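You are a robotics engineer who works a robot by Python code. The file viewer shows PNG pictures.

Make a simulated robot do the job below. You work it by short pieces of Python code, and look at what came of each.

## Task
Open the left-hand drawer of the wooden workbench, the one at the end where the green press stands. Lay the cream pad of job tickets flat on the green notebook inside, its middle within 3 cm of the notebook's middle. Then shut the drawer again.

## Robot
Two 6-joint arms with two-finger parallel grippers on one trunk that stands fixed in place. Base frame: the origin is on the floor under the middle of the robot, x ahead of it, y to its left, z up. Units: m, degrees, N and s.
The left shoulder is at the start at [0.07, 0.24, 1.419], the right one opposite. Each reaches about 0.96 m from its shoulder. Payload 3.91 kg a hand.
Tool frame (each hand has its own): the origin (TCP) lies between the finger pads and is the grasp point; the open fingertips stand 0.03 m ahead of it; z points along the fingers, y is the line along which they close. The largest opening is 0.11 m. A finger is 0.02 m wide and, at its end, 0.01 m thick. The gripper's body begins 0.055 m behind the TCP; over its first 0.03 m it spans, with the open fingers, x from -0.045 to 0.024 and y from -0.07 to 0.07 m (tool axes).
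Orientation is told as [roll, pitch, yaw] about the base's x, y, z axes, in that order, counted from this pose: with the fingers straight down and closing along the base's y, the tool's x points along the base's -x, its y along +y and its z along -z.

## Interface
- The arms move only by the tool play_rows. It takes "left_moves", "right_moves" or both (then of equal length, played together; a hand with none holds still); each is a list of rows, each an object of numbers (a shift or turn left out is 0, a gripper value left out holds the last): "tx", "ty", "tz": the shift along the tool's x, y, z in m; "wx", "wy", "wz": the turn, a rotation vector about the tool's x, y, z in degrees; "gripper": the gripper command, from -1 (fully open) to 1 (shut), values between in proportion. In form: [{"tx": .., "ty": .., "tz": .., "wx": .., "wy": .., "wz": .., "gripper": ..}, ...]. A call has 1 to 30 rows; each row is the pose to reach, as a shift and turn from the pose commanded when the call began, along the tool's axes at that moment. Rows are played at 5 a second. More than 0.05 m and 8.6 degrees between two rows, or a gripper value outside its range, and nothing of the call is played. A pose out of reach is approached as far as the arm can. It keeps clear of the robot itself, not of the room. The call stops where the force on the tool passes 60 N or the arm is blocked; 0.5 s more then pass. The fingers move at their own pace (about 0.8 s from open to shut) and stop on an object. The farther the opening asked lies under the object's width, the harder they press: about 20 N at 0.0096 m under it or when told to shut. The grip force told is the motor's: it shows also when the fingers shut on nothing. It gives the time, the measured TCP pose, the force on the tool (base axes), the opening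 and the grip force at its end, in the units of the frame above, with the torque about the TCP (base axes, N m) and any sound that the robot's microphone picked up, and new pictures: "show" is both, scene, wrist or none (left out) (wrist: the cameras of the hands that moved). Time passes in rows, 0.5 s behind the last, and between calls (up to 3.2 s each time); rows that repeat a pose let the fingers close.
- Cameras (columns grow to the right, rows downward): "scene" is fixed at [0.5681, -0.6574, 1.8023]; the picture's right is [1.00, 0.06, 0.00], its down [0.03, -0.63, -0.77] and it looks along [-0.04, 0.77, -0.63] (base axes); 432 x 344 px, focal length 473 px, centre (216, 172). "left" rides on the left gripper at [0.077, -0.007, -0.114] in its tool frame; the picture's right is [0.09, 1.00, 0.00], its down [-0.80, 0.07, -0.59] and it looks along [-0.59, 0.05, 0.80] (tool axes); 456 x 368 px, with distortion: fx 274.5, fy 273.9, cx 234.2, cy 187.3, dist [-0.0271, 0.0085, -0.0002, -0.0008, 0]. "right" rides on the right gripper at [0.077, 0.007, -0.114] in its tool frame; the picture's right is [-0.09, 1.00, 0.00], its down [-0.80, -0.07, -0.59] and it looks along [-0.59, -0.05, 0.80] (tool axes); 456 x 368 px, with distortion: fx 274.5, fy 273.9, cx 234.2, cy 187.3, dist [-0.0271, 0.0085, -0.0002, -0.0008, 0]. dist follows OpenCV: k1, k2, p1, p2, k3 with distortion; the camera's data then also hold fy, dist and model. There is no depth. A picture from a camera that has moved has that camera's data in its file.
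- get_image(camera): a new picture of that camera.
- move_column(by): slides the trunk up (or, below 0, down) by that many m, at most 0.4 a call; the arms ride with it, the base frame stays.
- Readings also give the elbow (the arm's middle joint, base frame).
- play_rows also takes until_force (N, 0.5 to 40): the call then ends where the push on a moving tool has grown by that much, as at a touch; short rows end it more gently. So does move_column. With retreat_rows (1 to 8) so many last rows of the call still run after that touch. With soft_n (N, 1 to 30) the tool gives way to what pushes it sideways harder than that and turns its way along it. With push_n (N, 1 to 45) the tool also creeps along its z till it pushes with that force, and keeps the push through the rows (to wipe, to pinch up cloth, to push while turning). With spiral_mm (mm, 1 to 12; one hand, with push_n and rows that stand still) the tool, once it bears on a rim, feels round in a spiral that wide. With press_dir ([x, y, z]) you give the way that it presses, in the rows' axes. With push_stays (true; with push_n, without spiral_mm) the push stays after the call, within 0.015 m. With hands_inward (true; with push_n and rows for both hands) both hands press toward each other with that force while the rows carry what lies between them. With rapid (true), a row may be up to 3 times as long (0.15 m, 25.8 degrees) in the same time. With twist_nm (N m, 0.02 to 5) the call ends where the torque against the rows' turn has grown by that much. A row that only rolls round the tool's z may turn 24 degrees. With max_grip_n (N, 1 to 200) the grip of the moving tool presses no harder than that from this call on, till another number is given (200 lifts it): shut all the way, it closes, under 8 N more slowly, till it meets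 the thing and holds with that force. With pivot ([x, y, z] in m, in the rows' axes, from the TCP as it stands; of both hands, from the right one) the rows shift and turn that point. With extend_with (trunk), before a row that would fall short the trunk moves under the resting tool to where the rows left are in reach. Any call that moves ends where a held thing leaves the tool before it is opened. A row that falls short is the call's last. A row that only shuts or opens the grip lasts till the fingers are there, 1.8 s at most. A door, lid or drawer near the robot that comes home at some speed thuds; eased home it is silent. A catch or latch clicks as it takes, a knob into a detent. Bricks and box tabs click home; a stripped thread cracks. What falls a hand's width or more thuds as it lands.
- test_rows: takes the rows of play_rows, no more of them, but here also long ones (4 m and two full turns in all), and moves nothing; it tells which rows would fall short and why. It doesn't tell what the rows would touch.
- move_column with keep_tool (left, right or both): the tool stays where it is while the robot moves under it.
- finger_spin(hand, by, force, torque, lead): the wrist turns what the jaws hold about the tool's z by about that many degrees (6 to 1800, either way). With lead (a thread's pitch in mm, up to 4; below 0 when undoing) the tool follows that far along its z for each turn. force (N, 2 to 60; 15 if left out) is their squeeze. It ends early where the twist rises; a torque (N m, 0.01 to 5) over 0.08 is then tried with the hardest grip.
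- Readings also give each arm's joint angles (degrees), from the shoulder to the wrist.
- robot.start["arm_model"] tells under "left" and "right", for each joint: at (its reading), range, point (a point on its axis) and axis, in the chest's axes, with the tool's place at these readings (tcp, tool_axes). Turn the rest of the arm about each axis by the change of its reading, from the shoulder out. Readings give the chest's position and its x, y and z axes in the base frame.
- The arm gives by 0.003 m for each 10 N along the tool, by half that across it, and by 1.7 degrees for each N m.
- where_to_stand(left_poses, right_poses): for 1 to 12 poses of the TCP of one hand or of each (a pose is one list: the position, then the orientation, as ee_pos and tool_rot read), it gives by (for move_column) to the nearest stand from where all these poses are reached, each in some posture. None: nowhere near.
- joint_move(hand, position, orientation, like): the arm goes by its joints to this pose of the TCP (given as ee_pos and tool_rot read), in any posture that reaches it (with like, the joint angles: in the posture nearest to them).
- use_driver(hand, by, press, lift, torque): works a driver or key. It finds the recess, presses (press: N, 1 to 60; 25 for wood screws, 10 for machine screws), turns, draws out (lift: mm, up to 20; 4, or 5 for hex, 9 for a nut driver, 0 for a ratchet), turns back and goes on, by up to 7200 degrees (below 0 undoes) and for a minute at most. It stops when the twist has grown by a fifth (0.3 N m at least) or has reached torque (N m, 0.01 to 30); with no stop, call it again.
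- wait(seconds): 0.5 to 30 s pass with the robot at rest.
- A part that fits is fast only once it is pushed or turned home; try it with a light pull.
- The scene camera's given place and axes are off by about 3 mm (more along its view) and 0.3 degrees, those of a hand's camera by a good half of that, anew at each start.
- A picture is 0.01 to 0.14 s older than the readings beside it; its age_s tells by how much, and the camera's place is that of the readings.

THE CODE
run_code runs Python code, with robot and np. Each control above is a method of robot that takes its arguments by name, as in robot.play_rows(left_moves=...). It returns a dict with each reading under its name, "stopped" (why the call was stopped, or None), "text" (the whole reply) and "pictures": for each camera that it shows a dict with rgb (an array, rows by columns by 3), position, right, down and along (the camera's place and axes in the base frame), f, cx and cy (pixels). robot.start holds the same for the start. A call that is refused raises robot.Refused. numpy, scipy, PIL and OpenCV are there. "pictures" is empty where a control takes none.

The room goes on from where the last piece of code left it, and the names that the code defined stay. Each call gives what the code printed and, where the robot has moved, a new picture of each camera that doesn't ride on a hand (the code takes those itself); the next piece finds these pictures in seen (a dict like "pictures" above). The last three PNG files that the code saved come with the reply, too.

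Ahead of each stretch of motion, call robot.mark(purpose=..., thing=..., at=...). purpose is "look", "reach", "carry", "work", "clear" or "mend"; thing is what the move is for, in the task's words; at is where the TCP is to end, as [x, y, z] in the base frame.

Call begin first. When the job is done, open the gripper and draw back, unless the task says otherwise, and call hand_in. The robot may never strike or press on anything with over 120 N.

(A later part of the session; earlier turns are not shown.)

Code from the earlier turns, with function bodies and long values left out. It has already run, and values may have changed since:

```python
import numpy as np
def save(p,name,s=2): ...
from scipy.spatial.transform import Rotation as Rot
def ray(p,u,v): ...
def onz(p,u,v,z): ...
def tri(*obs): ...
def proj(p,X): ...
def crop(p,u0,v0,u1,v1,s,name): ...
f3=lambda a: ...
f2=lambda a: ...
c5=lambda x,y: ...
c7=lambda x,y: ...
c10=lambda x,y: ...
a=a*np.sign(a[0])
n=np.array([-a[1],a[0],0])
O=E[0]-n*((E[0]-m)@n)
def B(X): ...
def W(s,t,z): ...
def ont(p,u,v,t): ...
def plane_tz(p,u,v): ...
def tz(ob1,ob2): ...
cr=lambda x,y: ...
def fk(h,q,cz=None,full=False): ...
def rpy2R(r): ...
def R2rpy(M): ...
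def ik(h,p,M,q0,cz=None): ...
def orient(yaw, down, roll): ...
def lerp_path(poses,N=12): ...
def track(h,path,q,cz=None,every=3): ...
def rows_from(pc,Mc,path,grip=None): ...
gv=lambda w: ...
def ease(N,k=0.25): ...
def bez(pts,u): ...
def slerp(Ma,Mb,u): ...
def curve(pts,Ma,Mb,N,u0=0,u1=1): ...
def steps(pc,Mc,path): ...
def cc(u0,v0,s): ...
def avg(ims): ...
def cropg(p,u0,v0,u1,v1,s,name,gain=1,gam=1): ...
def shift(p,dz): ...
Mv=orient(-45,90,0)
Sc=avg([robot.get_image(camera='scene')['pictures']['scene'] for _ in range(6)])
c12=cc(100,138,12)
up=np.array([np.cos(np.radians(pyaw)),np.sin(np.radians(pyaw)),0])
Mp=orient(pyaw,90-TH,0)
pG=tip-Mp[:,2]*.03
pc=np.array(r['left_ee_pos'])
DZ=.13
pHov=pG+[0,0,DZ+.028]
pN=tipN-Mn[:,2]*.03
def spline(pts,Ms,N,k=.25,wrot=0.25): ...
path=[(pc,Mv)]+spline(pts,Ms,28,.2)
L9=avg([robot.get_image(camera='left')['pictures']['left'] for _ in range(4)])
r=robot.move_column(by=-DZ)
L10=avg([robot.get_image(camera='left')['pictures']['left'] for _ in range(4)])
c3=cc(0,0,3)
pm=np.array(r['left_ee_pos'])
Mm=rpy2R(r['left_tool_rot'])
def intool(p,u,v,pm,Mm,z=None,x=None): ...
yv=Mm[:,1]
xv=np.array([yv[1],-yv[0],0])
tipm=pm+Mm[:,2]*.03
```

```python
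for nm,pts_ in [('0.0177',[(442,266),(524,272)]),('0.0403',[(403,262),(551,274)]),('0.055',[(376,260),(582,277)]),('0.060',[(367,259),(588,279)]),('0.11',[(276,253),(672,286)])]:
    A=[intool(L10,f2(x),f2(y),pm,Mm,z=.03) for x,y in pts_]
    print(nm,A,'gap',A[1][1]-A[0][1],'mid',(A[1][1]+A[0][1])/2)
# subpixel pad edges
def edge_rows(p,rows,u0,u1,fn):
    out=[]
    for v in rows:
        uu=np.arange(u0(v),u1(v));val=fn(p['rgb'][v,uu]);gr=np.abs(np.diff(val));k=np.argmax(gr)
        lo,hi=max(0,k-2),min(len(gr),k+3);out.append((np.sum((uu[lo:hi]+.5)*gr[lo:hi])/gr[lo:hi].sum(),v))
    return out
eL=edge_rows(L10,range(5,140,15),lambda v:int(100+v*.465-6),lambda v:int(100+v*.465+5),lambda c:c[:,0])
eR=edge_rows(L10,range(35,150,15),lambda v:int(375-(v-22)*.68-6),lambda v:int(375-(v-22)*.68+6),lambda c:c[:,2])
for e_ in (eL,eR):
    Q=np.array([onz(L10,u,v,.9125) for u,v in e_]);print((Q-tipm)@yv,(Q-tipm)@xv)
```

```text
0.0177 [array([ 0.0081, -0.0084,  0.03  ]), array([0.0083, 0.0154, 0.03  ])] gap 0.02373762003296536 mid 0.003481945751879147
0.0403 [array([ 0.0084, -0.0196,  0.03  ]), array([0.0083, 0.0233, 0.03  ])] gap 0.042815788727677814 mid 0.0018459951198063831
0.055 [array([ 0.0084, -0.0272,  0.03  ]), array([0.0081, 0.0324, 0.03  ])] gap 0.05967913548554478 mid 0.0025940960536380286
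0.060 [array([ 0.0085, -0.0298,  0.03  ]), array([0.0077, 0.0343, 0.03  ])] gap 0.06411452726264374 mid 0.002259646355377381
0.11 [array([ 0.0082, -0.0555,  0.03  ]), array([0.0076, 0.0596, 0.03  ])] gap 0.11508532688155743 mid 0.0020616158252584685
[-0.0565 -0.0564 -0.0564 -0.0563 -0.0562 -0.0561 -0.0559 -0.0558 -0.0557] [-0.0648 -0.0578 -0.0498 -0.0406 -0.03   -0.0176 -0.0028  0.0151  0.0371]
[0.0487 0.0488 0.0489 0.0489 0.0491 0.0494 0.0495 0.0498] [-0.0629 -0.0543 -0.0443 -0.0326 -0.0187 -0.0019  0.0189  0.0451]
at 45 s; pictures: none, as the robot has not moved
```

```python
lat=-0.0053*yv
Mg=Rot.from_euler('z',.2,degrees=True).as_matrix()@Mm
dzs=[.003,.007,.011,.015,.018,.021,.0235,.026,.028,.030,.0315]
fr=[.35,.7,1,1,1,1,1,1,1,1,1]
path=[(pm+lat*f_-np.array([0,0,d]),Mg) for d,f_ in zip(dzs,fr)]
robot.mark(purpose='reach',thing='cream pad of job tickets',at=path[-1][0].tolist())
r=robot.play_rows(left_moves=rows_from(pm,Mm,path),until_force=4,show='both')
print(r['stopped'],r['left_ee_pos'],path[-1][0],r['left_tool_rot'],r['left_ft_force'],r['left_wrist_torque'],r['left_width'])
L11=r['pictures']['left'];cropg(L11,0,0,456,240,3,'l.png',1,1)
cropg(r['pictures']['scene'],300,180,410,285,8,'s.png',1.1,1)
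```

```text
None [0.8591, 0.1858, 0.9296] [0.8597 0.1867 0.9315] [0.1, -39.9, -49.7] [0.3, 0.5, -0.7] [0.0, 0.02, -0.01] 0.11
at 48 s; pictures: scene, l.png, s.png
```

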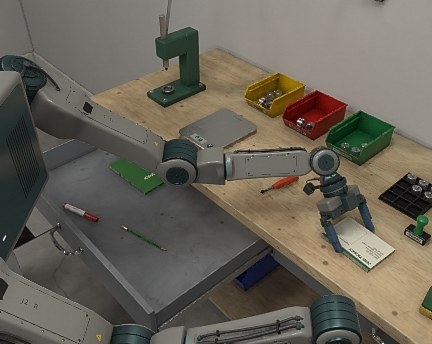

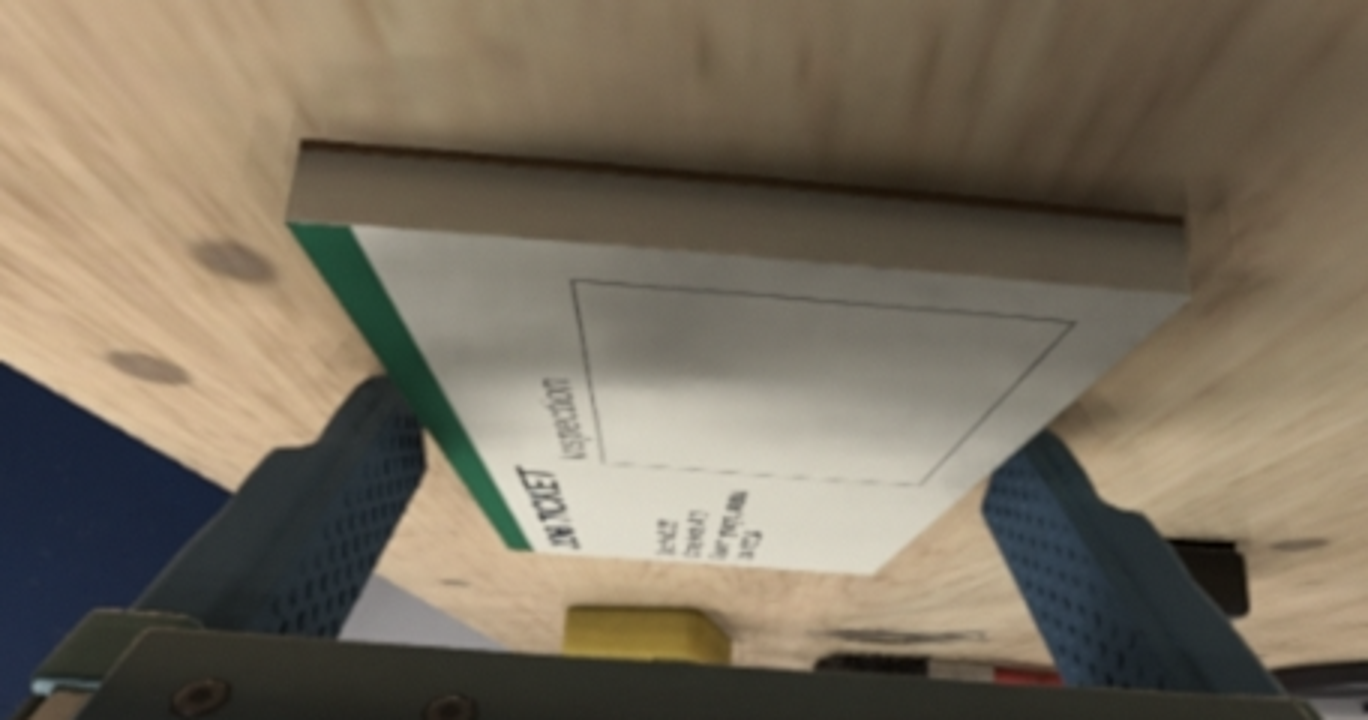

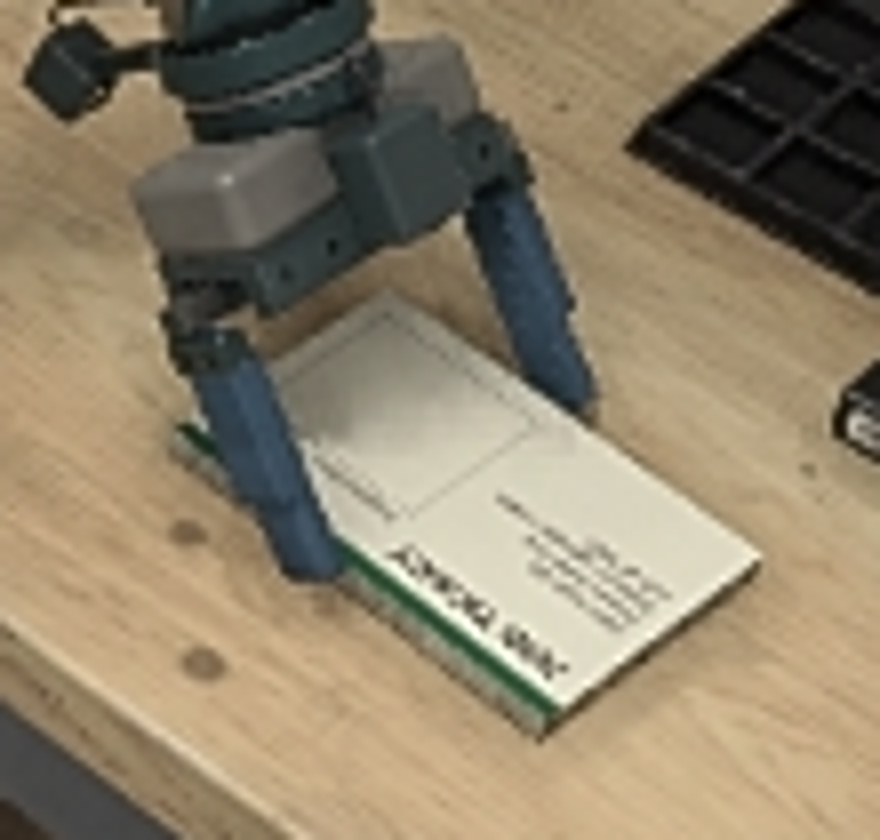

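```python
r=robot.play_rows(left_moves=[dict(gripper=1)],show='wrist')
print(r['stopped'],r['left_ee_pos'],r['left_tool_rot'],r['left_ft_force'],r['left_wrist_torque'],r['left_width'],r['left_grasp_force'])
rG=r;L12=r['pictures']['left'];cropg(L12,0,0,456,240,3,'l.png',1,1)
```

```text
None [0.8589, 0.1858, 0.9298] [0.0, -40.1, -49.5] [1.8, 0.2, 1.6] [0.01, 0.13, 0.02] 0.1046 19.9
at 49 s; pictures: scene, l.png
```

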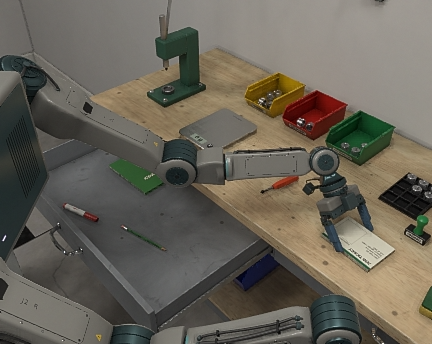

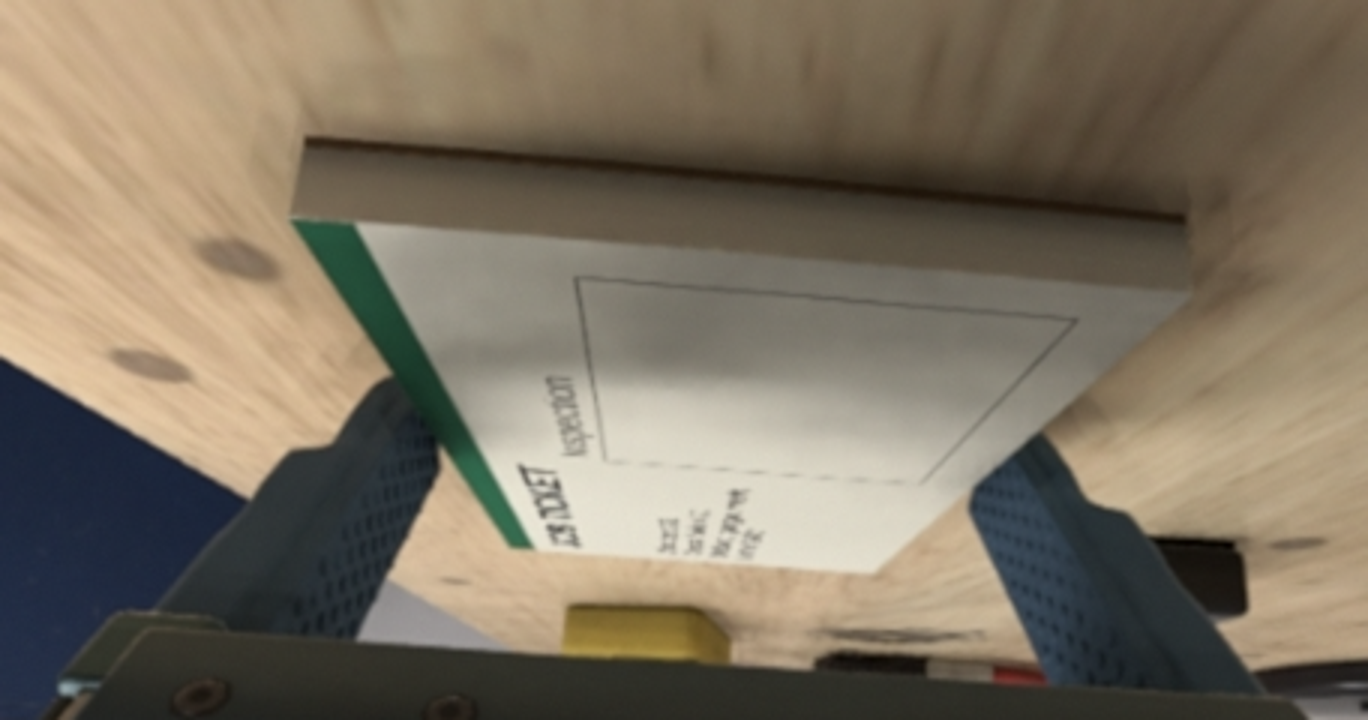

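```python
robot.mark(purpose='carry',thing='cream pad of job tickets onto the green notebook',at=pN.tolist())
r=robot.move_column(by=0.14)
print(r['stopped'],r['left_ee_pos'],r['left_tool_rot'],r['left_ft_force'],r['left_wrist_torque'],r['left_width'],r['left_grasp_force'],r['chest position'])
L13=robot.get_image(camera='left')['pictures']['left'];cropg(L13,0,0,456,240,3,'l.png',1,1)
```

```text
None [0.8606, 0.1856, 1.0687] [0.3, -40.0, -49.6] [-0.8, 0.8, -1.4] [0.03, 0.03, 0.02] 0.1046 20.5 [0.0065, 0.0004, 1.4282]
at 52 s; pictures: scene, l.png
```

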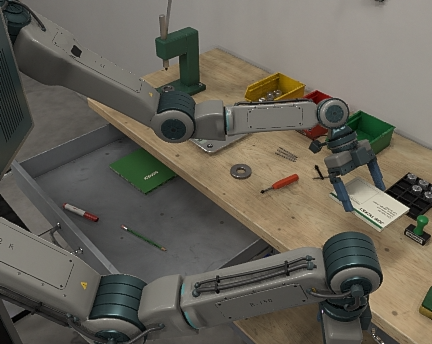

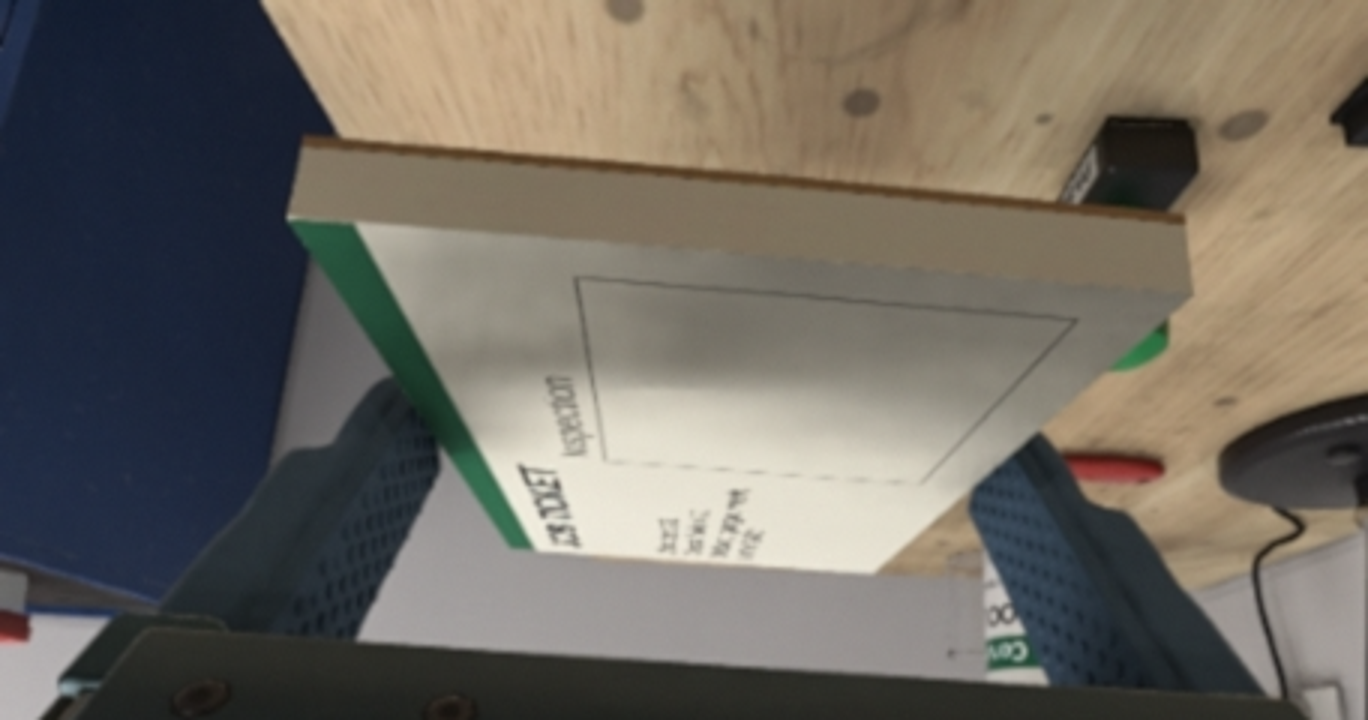

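```python
pg=np.array(rG['left_ee_pos']);Mg=rpy2R(rG['left_tool_rot'])
PC=np.array([onz(L12,*c3(*xy),.9125) for xy in [(291,219),(1193,291),(878,573),(510,547)]])
print(PC,[np.linalg.norm(PC[i]-PC[(i+1)%4]) for i in range(4)])
ctr=(PC[0]+PC[1])/2+up*0.074; ctr-=yv*((ctr-pg)@yv); ctr[2]=.900
padT=Mg.T@(ctr-pg);print('pad bottom centre in tool',padT,'ahead of TCP',(ctr-pg)@up)
def box(x0,x1,y0,y1,z0,z1,k=5):
    return np.array([[x,y,z] for x in np.linspace(x0,x1,k) for y in np.linspace(y0,y1,k) for z in np.linspace(z0,z1,k)])
def handpts(w):
    h=w/2
    return np.r_[box(-.01,.01,h,h+.012,0,.03,3),box(-.01,.01,-h-.012,-h,0,.03,3),box(-.012,.012,h,h+.022,-.055,0,4),box(-.012,.012,-h-.022,-h,-.055,0,4),
      box(-.045,.024,-.075,.075,-.085,-.055),box(-.05,.035,-.075,.075,-.11,-.085),box(-.05,.05,-.05,.05,-.24,-.11),box(.06,.1,-.028,.014,-.16,-.105,3)]
padpts=np.array([Mg.T@(ctr+up*x+yv*y+[0,0,z]-pg) for x in np.linspace(-.074,.074,7) for y in (-.0525,0,.0525) for z in (0,.0125)])
def obst(ext):
    t0=.047-ext
    return dict(top=([-.01,-.008,.865],[2,.65,.901]),panel=([.095,t0,.74],[.885,t0+.018,.86]),wl=([.1,t0,.74],[.115,t0+.47,.846]),wr=([.868,t0,.74],[.885,t0+.47,.846]),
      handle=([.42,t0-.047,.79],[.56,t0,.81]),back=([.1,t0+.455,.74],[.885,t0+.47,.846]),floor=([.1,t0,.74],[.885,t0+.47,.771]),scale=([.36,.07,.9],[.57,.32,.93]))
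def clear(path,pts,ext,skip=()):
    res={}
    for i,(p,M) in enumerate(path):
        X=p+pts@M.T;Bx=np.c_[(X-O)@a,(X-O)@n,X[:,2]]
        for k,(lo,hi) in obst(ext).items():
            if k in skip: continue
            d=np.linalg.norm(np.maximum(0,np.maximum(np.array(lo)-Bx,Bx-np.array(hi))),axis=1).min()
            if k not in res or d<res[k][0]:res[k]=(round(float(d),3),i)
    return res
pc=np.array(r['left_ee_pos']);Mc=rpy2R(r['left_tool_rot'])
Rz=lambda d:Rot.from_euler('z',d,degrees=True).as_matrix()
Mn=Rz(48+49.5)@Mg
def tcp_for(s,t,z,M): return W(s,t,z)-M@padT
pN=tcp_for(.323,-.002,.761,Mn);pN1=tcp_for(.327,-.105,.785,Mn)
pts=[pc,tcp_for(.82,-.06,1.0,Rz(25)@Mg),tcp_for(.57,-.13,.915,Rz(62)@Mg),tcp_for(.40,-.125,.835,Rz(90)@Mg),pN1]
Ms=[Mc,Rz(25)@Mg,Rz(62)@Mg,Rz(90)@Mg,Mn]
path=spline(pts,Ms,30,.25)
print(steps(pc,Mc,path))
np.set_printoptions(precision=3)
q=track('left',path+[(pN,Mn)],np.array(r['left_joint angles']),1.428,2)
print(robot.test_rows(left_moves=rows_from(pc,Mc,path))['text'])
print('hand',clear(path,handpts(.105),.413));print('pad',clear(path,padpts,.413))
ins=lerp_path([(pN1,Mn),(pN+[0,0,.012],Mn),(pN,Mn)],6)
print('hand',clear(ins,handpts(.11),.413));print('pad',clear(ins,padpts,.413))
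```

```text
[[0.7887 0.1896 0.9125]
 [0.8659 0.2583 0.9125]
 [0.9646 0.1484 0.9125]
 [0.8844 0.0794 0.9125]] [np.float64(0.10342204799673478), np.float64(0.147729836902508), np.float64(0.1057385687798811), np.float64(0.14591804741485606)]
pad bottom centre in tool [0.0005 0.     0.0385] ahead of TCP 0.024457967985708862
(np.float64(0.04084891164299064), np.float64(6.288271597887238))
1 [1.058 0.122 1.068] [ 52.   3.   0.  45.  34. -72. -55.] 0.0 elb [0.404 0.262 1.192] wr [0.764 0.277 1.214]
3 [1.03  0.095 1.067] [ 44.   3.   0.  60.  32. -76. -49.] 0.0 elb [0.367 0.264 1.148] wr [0.722 0.276 1.213]
5 [0.984 0.055 1.063] [ 34.   4.   0.  77.  31. -81. -42.] 0.0 elb [0.312 0.268 1.099] wr [0.656 0.275 1.208]
7 [0.923 0.007 1.054] [ 22.   5.   0.  95.  29. -83. -33.] 0.0 elb [0.239 0.276 1.057] wr [0.57  0.275 1.199]
9 [ 0.857 -0.037  1.042] [ 10.   7.   0. 109.  26. -83. -25.] 0.0 elb [0.16  0.291 1.032] wr [0.485 0.279 1.187]
11 [ 0.791 -0.072  1.028] [ -2.  11.   0. 119.  24. -79. -16.] 0.0 elb [0.079 0.318 1.026] wr [0.406 0.287 1.174]
13 [ 0.721 -0.104  1.009] [-14.  15.   0. 127.  19. -71.  -4.] 0.0 elb [-0.01   0.347  1.041] wr [0.328 0.294 1.155]
15 [ 0.651 -0.133  0.984] [-28.  19.   0. 131.  10. -62.  10.] 0.0 elb [-0.095  0.372  1.077] wr [0.254 0.3   1.129]
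17 [ 0.582 -0.149  0.955] [-39.  23.   0. 131.  -1. -53.  29.] 0.0 elb [-0.155  0.399  1.124] wr [0.194 0.312 1.101]
19 [ 0.515 -0.151  0.926] [-47.  28.   0. 128. -12. -48.  52.] 0.0 elb [-0.183  0.429  1.166] wr [0.152 0.335 1.072]
21 [ 0.45  -0.15   0.894] [-52.  30.   0. 122. -22. -47.  73.] 0.0 elb [-0.196  0.445  1.193] wr [0.118 0.357 1.039]
23 [ 0.394 -0.149  0.862] [-54.  32.   0. 116. -27. -46.  87.] 0.0 elb [-0.201  0.456  1.208] wr [0.09  0.383 1.007]
25 [ 0.357 -0.141  0.837] [-54.  33.   0. 110. -29. -44.  95.] 0.0 elb [-0.196  0.464  1.212] wr [0.076 0.407 0.983]
27 [ 0.336 -0.133  0.821] [-53.  34.   0. 106. -30. -42.  99.] 0.0 elb [-0.191  0.469  1.211] wr [0.07  0.425 0.967]
29 [ 0.328 -0.129  0.815] [-53.  34.   0. 104. -30. -41. 101.] 0.0 elb [-0.189  0.471  1.21 ] wr [0.068 0.432 0.96 ]
every row is in reach
hand {'top': (0.085, 14), 'panel': (0.04, 27), 'wl': (0.138, 29), 'wr': (0.159, 11), 'handle': (0.096, 24), 'back': (0.177, 8), 'floor': (0.014, 29), 'scale': (0.152, 16)}
pad {'top': (0.031, 19), 'panel': (0.135, 19), 'wl': (0.156, 29), 'wr': (0.138, 13), 'handle': (0.164, 22), 'back': (0.117, 29), 'floor': (0.014, 29), 'scale': (0.109, 18)}
hand {'top': (0.016, 11), 'panel': (0.057, 0), 'wl': (0.132, 11), 'wr': (0.461, 0), 'handle': (0.112, 0), 'back': (0.085, 5), 'floor': (0.0, 6), 'scale': (0.097, 5)}
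pad {'top': (0.07, 0), 'panel': (0.184, 0), 'wl': (0.152, 11), 'wr': (0.485, 0), 'handle': (0.21, 0), 'back': (0.014, 5), 'floor': (0.0, 6), 'scale': (0.113, 4)}
at 52 s; pictures: scene
```

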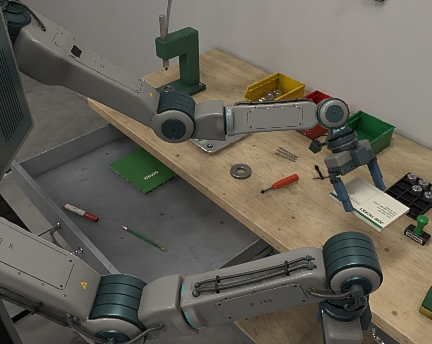

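```python
r=robot.play_rows(left_moves=rows_from(pc,Mc,path),show='both')
print(r['stopped'],B(r['left_ee_pos']),B(pN1),r['left_tool_rot'],R2rpy(Mn),r['left_ft_force'],r['left_wrist_torque'],r['left_width'],r['left_grasp_force'],r['chest position'])
L14=avg([robot.get_image(camera='left')['pictures']['left'] for _ in range(4)]);cropg(L14,0,0,456,240,3,'l.png',1.2,.9)
S6=r['pictures']['scene'];cropg(S6,20,100,200,240,6,'s.png',1.5,.9)
```

```text
None [ 0.328 -0.131  0.813] [ 0.328 -0.129  0.815] [-0.4, -39.9, 48.2] [ -0.  -40.1  48. ] [-0.1, -0.1, -1.3] [-0.04, 0.05, -0.03] 0.1046 20.2 [0.0029, 0.0011, 1.4284]
at 59 s; pictures: scene, l.png, s.png
```

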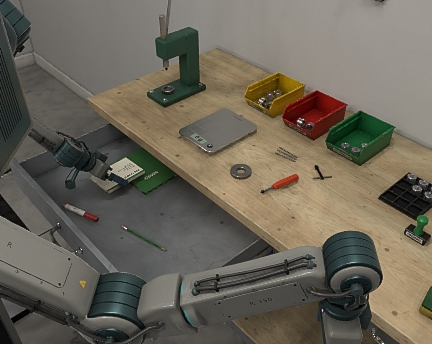

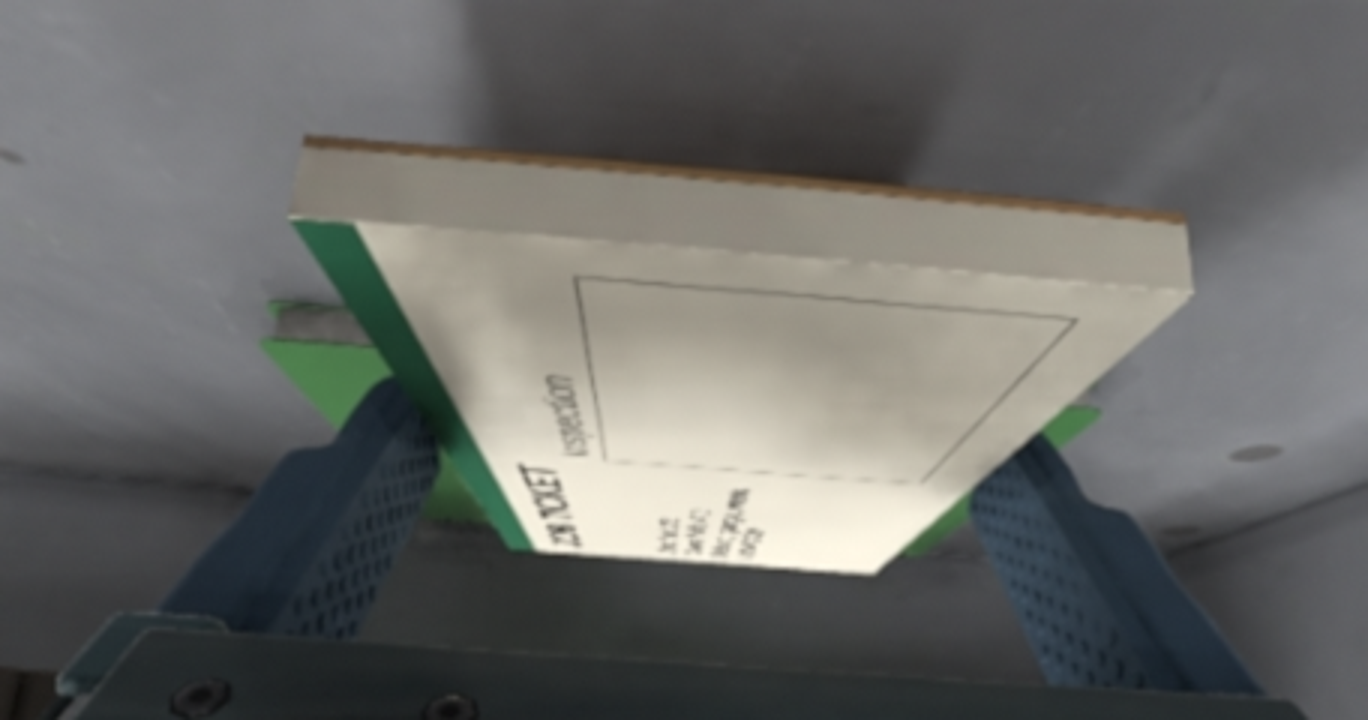

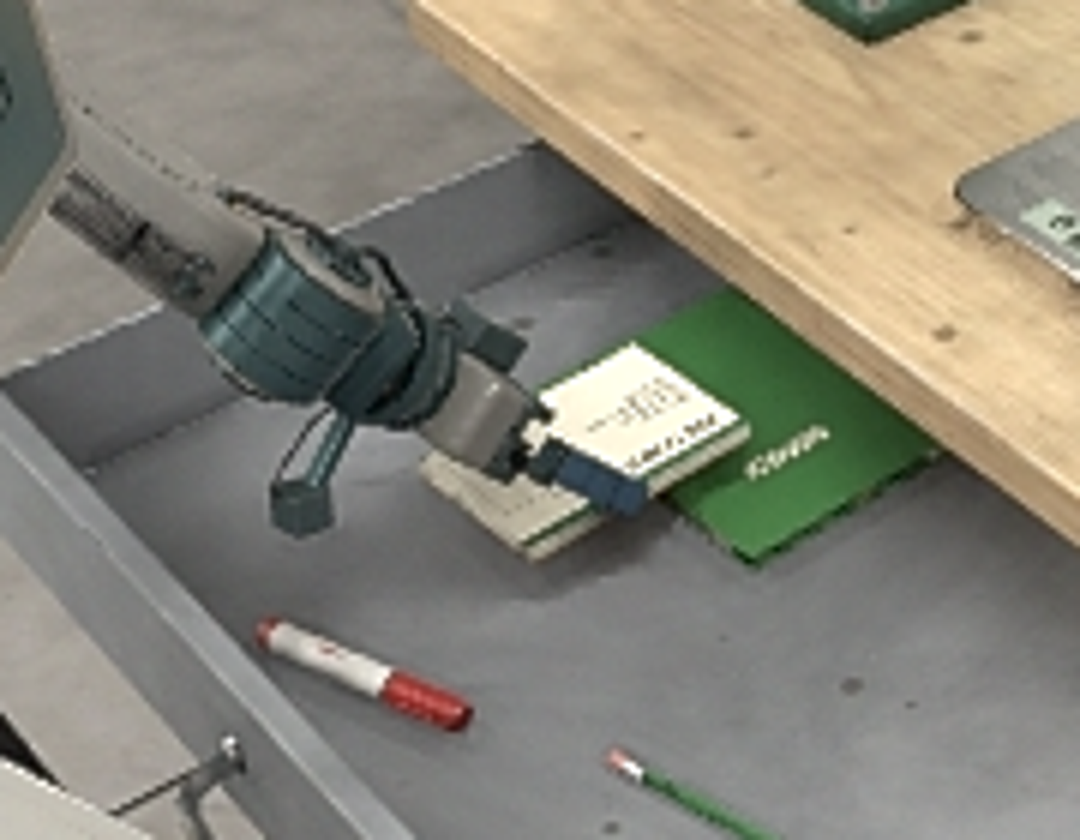

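```python
X1,e1=tri((L14,*c3(260,341)),(Sc,*c12(540,652)));X2,e2=tri((L14,*c3(1102,409)),(Sc,*c12(110,325)));X3,e3=tri((L14,*c3(268,300)),(Sc,*c12(545,682)))
print(B(X1),e1,B(X2),e2,B(X3),e3,np.linalg.norm(X1-X2))
for z in [.757,.760,.763,.766]:
    Q=[onz(L14,*c3(*xy),z) for xy in [(260,341),(1102,409),(425,520),(915,556)]]
    print(z,[B(x) for x in Q],np.linalg.norm(Q[0]-Q[1]))
pm=np.array(r['left_ee_pos']);Mm=rpy2R(r['left_tool_rot']);print('pad now',B(pm+Mm@padT))
```

```text
[ 0.434 -0.068  0.761] [0.0029, 0.0029] [ 0.217 -0.071  0.753] [0.0003, 0.0003] [ 0.434 -0.068  0.75 ] [0.0031, 0.0031] 0.2170548277781248
0.757 [array([ 0.436, -0.066,  0.757]), array([ 0.223, -0.08 ,  0.757]), array([0.429, 0.091, 0.757]), array([0.214, 0.078, 0.757])] 0.2141029402602216
0.76 [array([ 0.433, -0.072,  0.76 ]), array([ 0.226, -0.085,  0.76 ]), array([0.426, 0.08 , 0.76 ]), array([0.218, 0.067, 0.76 ])] 0.2073417947783199
0.763 [array([ 0.43 , -0.079,  0.763]), array([ 0.23 , -0.091,  0.763]), array([0.423, 0.069, 0.763]), array([0.222, 0.056, 0.763])] 0.20058064929641817
0.766 [array([ 0.427, -0.085,  0.766]), array([ 0.234, -0.097,  0.766]), array([0.42 , 0.058, 0.766]), array([0.226, 0.046, 0.766])] 0.1938195038145164
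pad now [ 0.327 -0.107  0.783]
at 59 s; pictures: none, as the robot has not moved
```

```python
pa=tcp_for(.326,-.004,.767,Mm)
path=[(bez([pm,pa+[0,0,.008]-n*.02,pa],u),Mm) for u in ease(9,.35)]
print(clear(path,handpts(.11),.413,('floor',)))
robot.mark(purpose='carry',thing='cream pad of job tickets onto the green notebook',at=tcp_for(.326,-.004,.759,Mm).tolist())
r=robot.play_rows(left_moves=rows_from(pm,Mm,path))
pm2=np.array(r['left_ee_pos']);Mm2=rpy2R(r['left_tool_rot'])
print(r['stopped'],B(pm2+Mm2@padT),r['left_ft_force'],r['left_tool_rot'])
if r['stopped'] is None:
    path=[(pm2-[0,0,d],Mm2) for d in np.arange(1,10)*.0014]
    r=robot.play_rows(left_moves=rows_from(pm2,Mm2,path),until_force=3,show='both')
    pm3=np.array(r['left_ee_pos']);Mm3=rpy2R(r['left_tool_rot'])
    print(r['stopped'],B(pm3+Mm3@padT),r['left_ft_force'],r['left_wrist_torque'],r['left_tool_rot'],r['left_width'])
    L15=r['pictures']['left'];cropg(L15,0,0,456,240,3,'l.png',1.2,.9)
    S7=r['pictures']['scene'];cropg(S7,60,110,200,220,8,'s.png',1.5,.9)
```

```text
{'top': (0.017, 8), 'panel': (0.044, 0), 'wl': (0.135, 8), 'wr': (0.461, 0), 'handle': (0.104, 0), 'back': (0.087, 8), 'scale': (0.1, 8)}
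None [ 0.326 -0.004  0.767] [-0.2, 0.0, -1.9] [-0.4, -39.9, 48.2]
stopped in row 8 (left hand): the force on the tool changed by as much as was asked; the commanded pose now lies on the row's line, as far along as the tool got [ 0.326 -0.003  0.762] [-0.1, -0.5, -0.6] [0.07, -0.02, 0.06] [-0.5, -40.0, 48.3] 0.1046
at 63 s; pictures: scene, l.png, s.png
```

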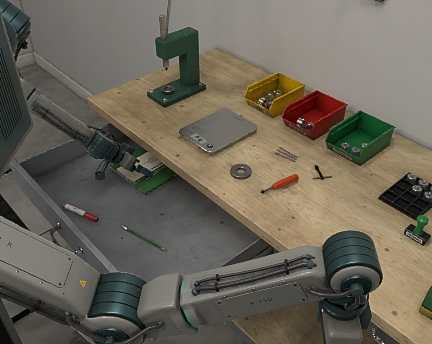

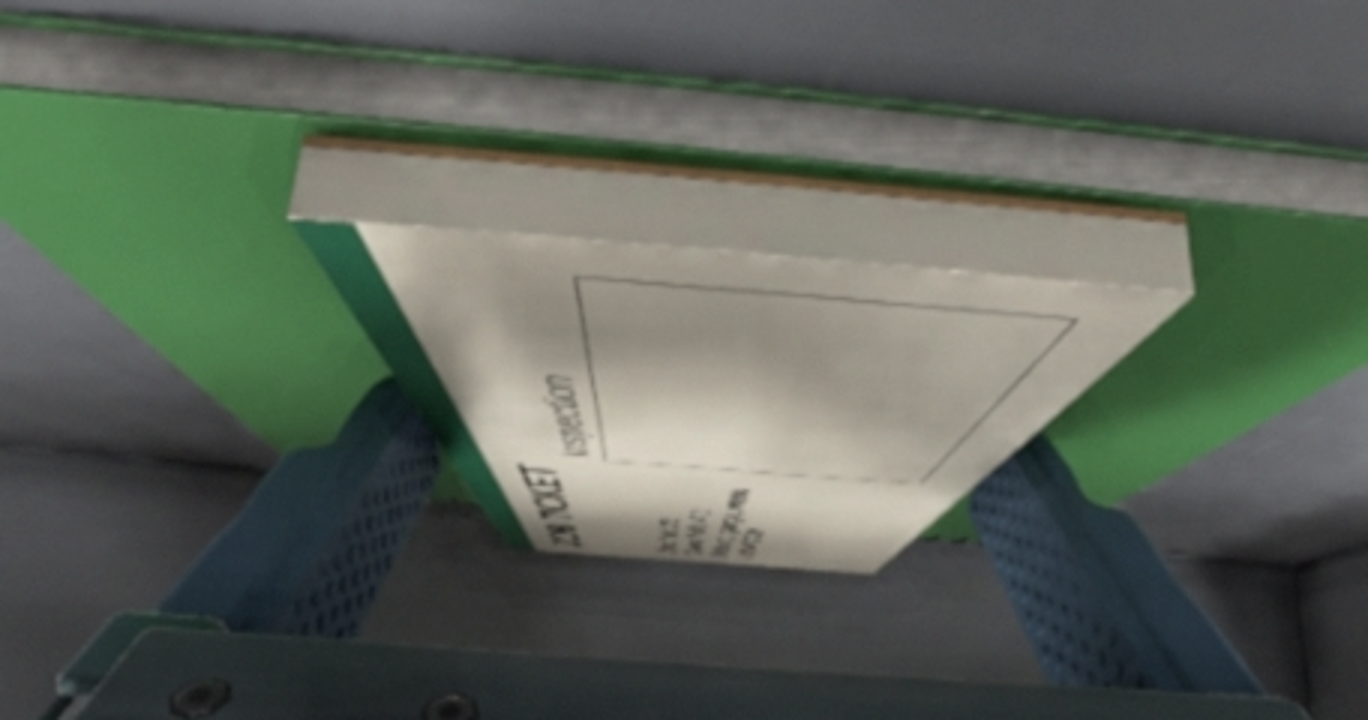

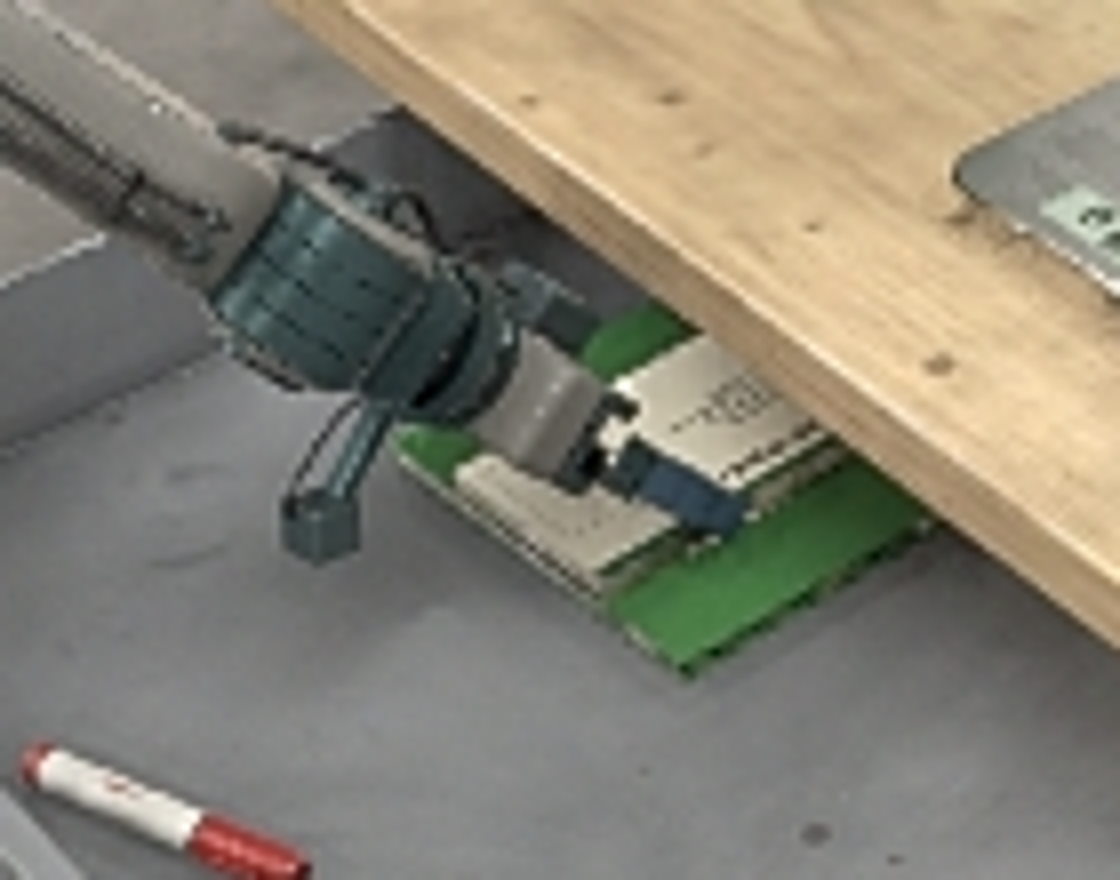

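```python
pc=np.array(r['left_ee_pos']);Mc=rpy2R(r['left_tool_rot']);qn=np.array(r['left_joint angles']);CZ=r['chest position'][2]
corner=np.array([-.01,0,.03])
def pushpose(t,phi,s=.485,z=.83,yaw=45):
    M=orient(yaw,phi,0);return W(s,t,z)-M@corner,M
TP=-.366
pS,MS=pushpose(TP-.014,82)
pts=[pc,pc-Mc[:,2]*.045,W(.385,-.19,.895),W(.465,-.33,.915),pS+[0,0,.045]+n*.002,pS]
Ms=[Mc,Mc,orient(47,62,0),orient(45,78,0),MS,MS]
pathR=[(pc,Mc)]+spline(pts,Ms,24,.2)
print(steps(pc,Mc,pathR))
q=track('left',pathR,qn,CZ,2)
print(robot.test_rows(left_moves=rows_from(pc,Mc,pathR))['text'])
print(clear(pathR[:10],handpts(.11),.413,('floor',)));print(clear(pathR[8:],handpts(.06),.413));print(clear(pathR[16:],handpts(.0),.413))
ts=TP-.014+(0.027-(TP-.014))*ease(28,.25)
phis=np.interp(ts,[TP-.014,TP+.03,-.06,.027],[82,78,12,12])
pathP=[pushpose(t,ph) for t,ph in zip(ts,phis)]
print(steps(pS,MS,pathP))
q=track('left',pathP+[pushpose(.047,12)],q,CZ,2)
print(robot.test_rows(left_moves=rows_from(pc,Mc,pathR[2::2]+pathP[1::2]+[pushpose(.05,12)]))['text'])
for (p,M),t in list(zip(pathP,ts))[::3]+[(pushpose(.047,12),.047)]:
    c=clear([(p,M)],handpts(0),.047-max(t,TP));print(round(t,3),c['top'][0],c['panel'][0],c['handle'][0])
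```

```text
(np.float64(0.02868631042803517), np.float64(2.9379710422487886))
1 [ 0.327 -0.03   0.794] [-42.  40.   0.  93. -19. -36.  94.] 0.0 elb [-0.128  0.503  1.184] wr [0.137 0.504 0.94 ]
3 [ 0.328 -0.041  0.81 ] [-45.  42.   0.  97. -19. -38.  97.] 0.0 elb [-0.135  0.511  1.2  ] wr [0.13  0.496 0.955]
5 [ 0.33  -0.068  0.835] [-51.  43.   0. 104. -21. -42. 101.] 0.0 elb [-0.148  0.521  1.225] wr [0.113 0.476 0.981]
7 [ 0.345 -0.109  0.862] [-56.  44.   0. 113. -18. -48. 100.] 0.0 elb [-0.162  0.526  1.248] wr [0.099 0.442 1.014]
9 [ 0.368 -0.156  0.884] [-59.  43.   0. 121. -14. -53.  94.] 0.0 elb [-0.179  0.516  1.256] wr [0.092 0.403 1.046]
11 [ 0.391 -0.202  0.898] [-60.  37.   0. 127. -10. -58.  86.] 0.0 elb [-0.205  0.484  1.246] wr [0.085 0.365 1.067]
13 [ 0.419 -0.248  0.907] [-59.  28.   0. 131.  -7. -63.  74.] 0.0 elb [-0.232  0.429  1.225] wr [0.083 0.325 1.084]
15 [ 0.447 -0.294  0.913] [-58.  16.   0. 135.  -5. -68.  61.] 0.0 elb [-0.255  0.352  1.205] wr [0.082 0.286 1.096]
17 [ 0.468 -0.339  0.915] [-59.   4.   0. 136.  -7. -70.  50.] 0.0 elb [-0.271  0.265  1.201] wr [0.075 0.249 1.101]
19 [ 0.484 -0.387  0.907] [-62.  -9.   0. 135. -10. -67.  40.] 0.0 elb [-0.277  0.173  1.219] wr [0.059 0.212 1.095]
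21 [ 0.485 -0.394  0.886] [-61. -10.   0. 131. -11. -64.  40.] 0.0 elb [-0.274  0.169  1.215] wr [0.056 0.207 1.074]
23 [ 0.485 -0.394  0.862] [-59.  -9.   0. 127. -11. -62.  42.] 0.0 elb [-0.269  0.175  1.205] wr [0.055 0.206 1.051]
every row is in reach
{'top': (0.017, 0), 'panel': (0.08, 9), 'wl': (0.135, 0), 'wr': (0.424, 9), 'handle': (0.133, 9), 'back': (0.087, 0), 'scale': (0.102, 0)}
{'top': (0.098, 0), 'panel': (0.013, 13), 'wl': (0.179, 0), 'wr': (0.316, 16), 'handle': (0.017, 16), 'back': (0.195, 0), 'floor': (0.061, 16), 'scale': (0.181, 0)}
{'top': (0.288, 0), 'panel': (0.013, 5), 'wl': (0.293, 0), 'wr': (0.316, 8), 'handle': (0.017, 8), 'back': (0.391, 0), 'floor': (0.061, 8), 'scale': (0.359, 0)}
(np.float64(0.01907545437173425), np.float64(4.488698841927367))
1 [ 0.485 -0.387  0.858] [-58.  -8.   0. 127. -11. -61.  43.] 0.0 elb [-0.266  0.182  1.2  ] wr [0.059 0.21  1.046]
3 [ 0.485 -0.37   0.858] [-57.  -6.   0. 126. -11. -62.  45.] 0.0 elb [-0.262  0.199  1.19 ] wr [0.067 0.218 1.045]
5 [ 0.485 -0.343  0.857] [-55.  -3.   0. 126. -13. -60.  48.] 0.0 elb [-0.256  0.218  1.18 ] wr [0.077 0.228 1.041]
7 [ 0.485 -0.31   0.854] [-54.  -2.   0. 124. -21. -54.  53.] 0.0 elb [-0.25   0.226  1.172] wr [0.08  0.232 1.028]
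9 [ 0.485 -0.276  0.85 ] [-52.  -0.   0. 121. -30. -49.  61.] 0.0 elb [-0.242  0.236  1.161] wr [0.086 0.237 1.011]
11 [ 0.485 -0.241  0.846] [-50.   1.   0. 117. -42. -44.  71.] 0.0 elb [-0.23   0.248  1.148] wr [0.094 0.245 0.989]
13 [ 0.485 -0.206  0.842] [-47.   3.   0. 112. -55. -41.  83.] 0.0 elb [-0.214  0.262  1.133] wr [0.104 0.255 0.963]
15 [ 0.485 -0.17   0.837] [-43.   5.   0. 106. -69. -41.  97.] 0.0 elb [-0.194  0.276  1.116] wr [0.117 0.269 0.934]
17 [ 0.485 -0.133  0.832] [-39.   7.   0.  99. -83. -42. 111.] 0.0 elb [-0.169  0.29   1.099] wr [0.134 0.285 0.903]
19 [ 0.485 -0.095  0.827] [-34.   9.   0.  91. -96. -46. 124.] 0.0 elb [-0.138  0.304  1.081] wr [0.154 0.306 0.869]
21 [ 0.485 -0.058  0.826] [-30.  12.   0.  88. -93. -45. 123.] 0.0 elb [-0.115  0.325  1.073] wr [0.18  0.332 0.866]
23 [ 0.485 -0.029  0.826] [-28.  14.   0.  87. -90. -45. 122.] 0.0 elb [-0.098  0.342  1.069] wr [0.2   0.352 0.866]
25 [ 0.485 -0.012  0.826] [-26.  16.   0.  85. -89. -44. 122.] 0.0 elb [-0.087  0.351  1.066] wr [0.213 0.364 0.866]
27 [ 0.485 -0.004  0.826] [-26.  16.   0.  85. -88. -44. 122.] 0.0 elb [-0.082  0.355  1.066] wr [0.218 0.37  0.866]
every row is in reach
-0.378 0.348 0.012 0.017
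-0.355 0.328 0.0 0.016
-0.308 0.295 0.0 0.014
-0.251 0.246 0.0 0.009
-0.195 0.19 0.0 0.006
-0.139 0.135 0.0 0.003
-0.082 0.082 0.0 0.001
-0.027 0.04 0.0 0.0
0.012 0.028 0.0 0.0
0.027 0.026 0.0 0.0
0.047 0.021 0.0 0.0
at 63 s; pictures: scene
```

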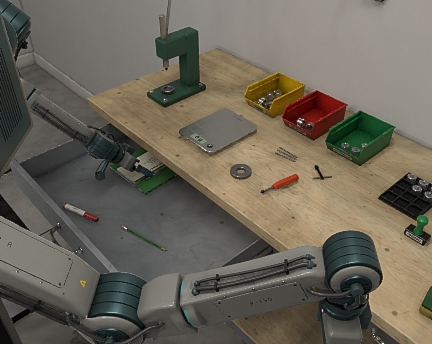

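```python
ZC=.836
pS,MS=pushpose(TP-.014,82,z=ZC)
pts=[pc,pc-Mc[:,2]*.045,W(.385,-.19,.897),W(.465,-.33,.918),pS+[0,0,.042]+n*.001,pS]
pathR=[(pc,Mc)]+spline(pts,Ms,24,.2)
g=[-1]*9+list(np.linspace(-1,1,9))+[1]*7
print(robot.test_rows(left_moves=rows_from(pc,Mc,pathR,g))['text'])
robot.mark(purpose='clear',thing='cream pad of job tickets (let go, hand to the drawer front)',at=pS.tolist())
r=robot.play_rows(left_moves=rows_from(pc,Mc,pathR,g),show='both')
print(r['stopped'],B(r['left_ee_pos']),B(pS),r['left_tool_rot'],r['left_ft_force'],r['left_width'],r['left_joint angles'])
L16=r['pictures']['left'];cropg(L16,0,0,456,240,3,'l.png',1.2,.9)
S8=avg([robot.get_image(camera='scene')['pictures']['scene'] for _ in range(5)]);cropg(S8,100,138,190,204,12,'s.png',1.2,.9)
```

```text
every row is in reach
None [ 0.485 -0.394  0.864] [ 0.485 -0.394  0.864] [0.3, -7.8, 45.0] [-0.3, 0.1, -0.1] 0.0002 [-59.7, -9.3, 0.0, 127.7, -10.7, -61.8, 41.4]
at 69 s; pictures: scene, l.png, s.png
```

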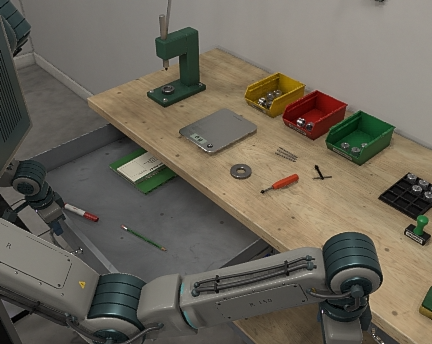

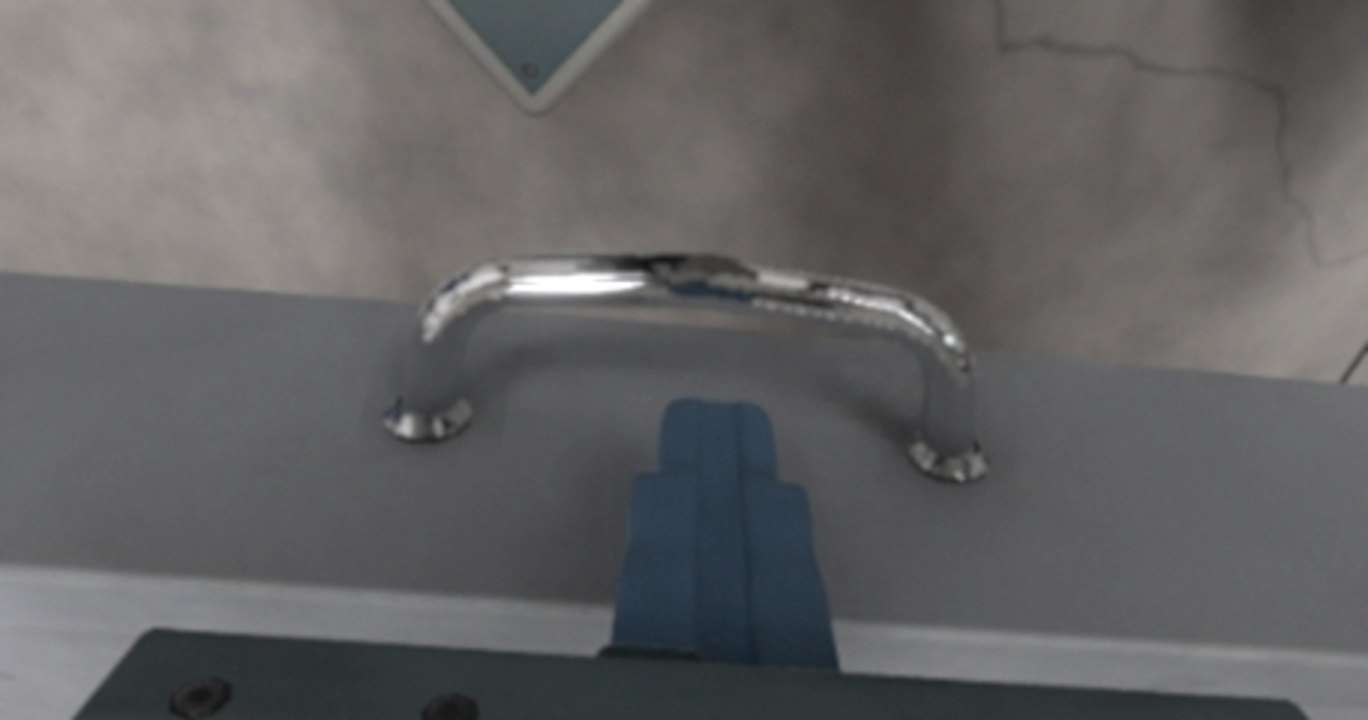

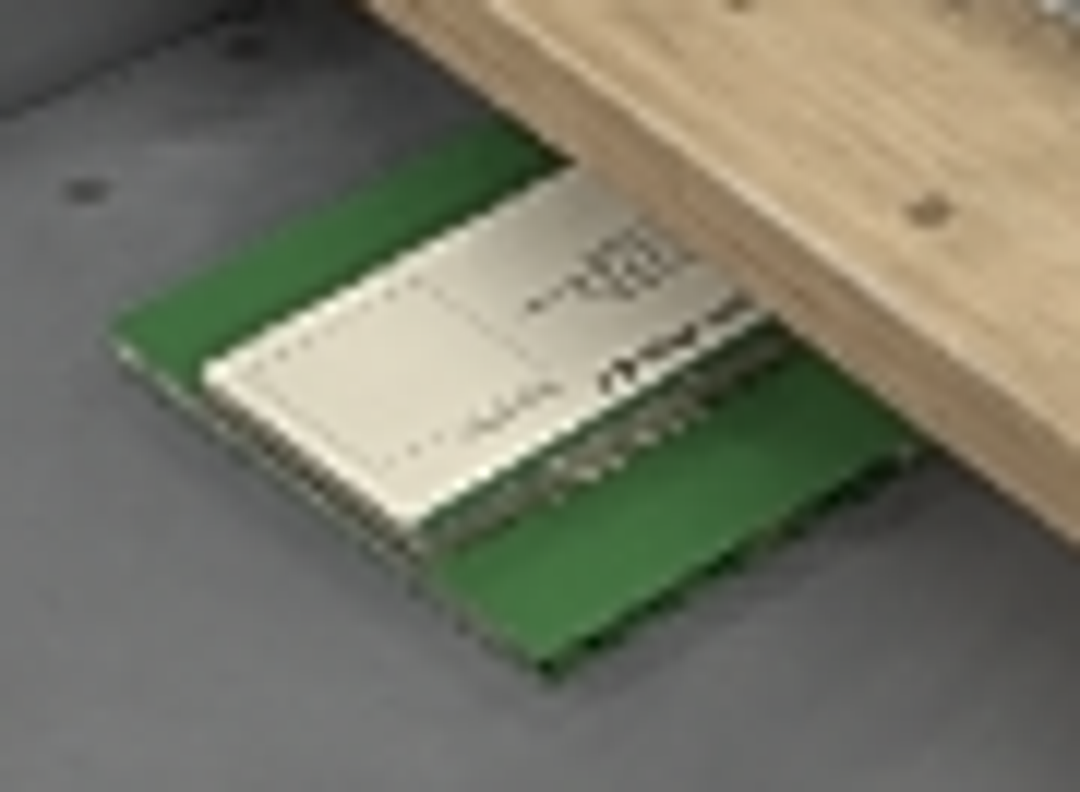

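```python
pn=np.mean([B(onz(S8,*c12(*xy),.7735)) for xy in [(203,375),(422,535)]],0);nn=np.mean([B(onz(S8,*c12(*xy),.761)) for xy in [(110,325),(540,652)]],0)
print('near edge middles (both 0.148 deep)',pn,nn,'offset',np.linalg.norm((pn-nn)[:2]))
assert np.linalg.norm((pn-nn)[:2])<.015
pc=np.array(r['left_ee_pos']);Mc=rpy2R(r['left_tool_rot'])
ts=TP-.014+(0.027-(TP-.014))*ease(28,.25)
phis=np.interp(ts,[TP-.014,TP+.03,-.06,.027],[82,78,12,12])
pathP=[pushpose(t,ph,z=ZC) for t,ph in zip(ts,phis)]
robot.mark(purpose='work',thing='left-hand drawer (push shut)',at=pushpose(.047,12,z=ZC)[0].tolist())
r=robot.play_rows(left_moves=rows_from(pc,Mc,pathP),show='wrist')
pc=np.array(r['left_ee_pos']);Mc=rpy2R(r['left_tool_rot'])
print(r['stopped'],B(pc+Mc@corner),r['left_tool_rot'],r['left_ft_force'],r['left_wrist_torque'],r['left_joint angles'])
print([l for l in r['text'].split('\n') if 'sound' in l or 'heard' in l or 'micro' in l])
L17=r['pictures']['left'];cropg(L17,0,0,456,240,3,'l.png',1.2,.9)
```

```text
near edge middles (both 0.148 deep) [ 0.33  -0.072  0.774] [ 0.328 -0.07   0.761] offset 0.0020067502843773835
None [0.486 0.027 0.836] [0.5, -78.0, 44.2] [-2.8, -2.7, -0.5] [0.05, -0.04, 0.02] [-26.5, 16.6, 0.0, 86.7, -87.0, -44.2, 120.5]
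[]
at 75 s; pictures: scene, l.png
```

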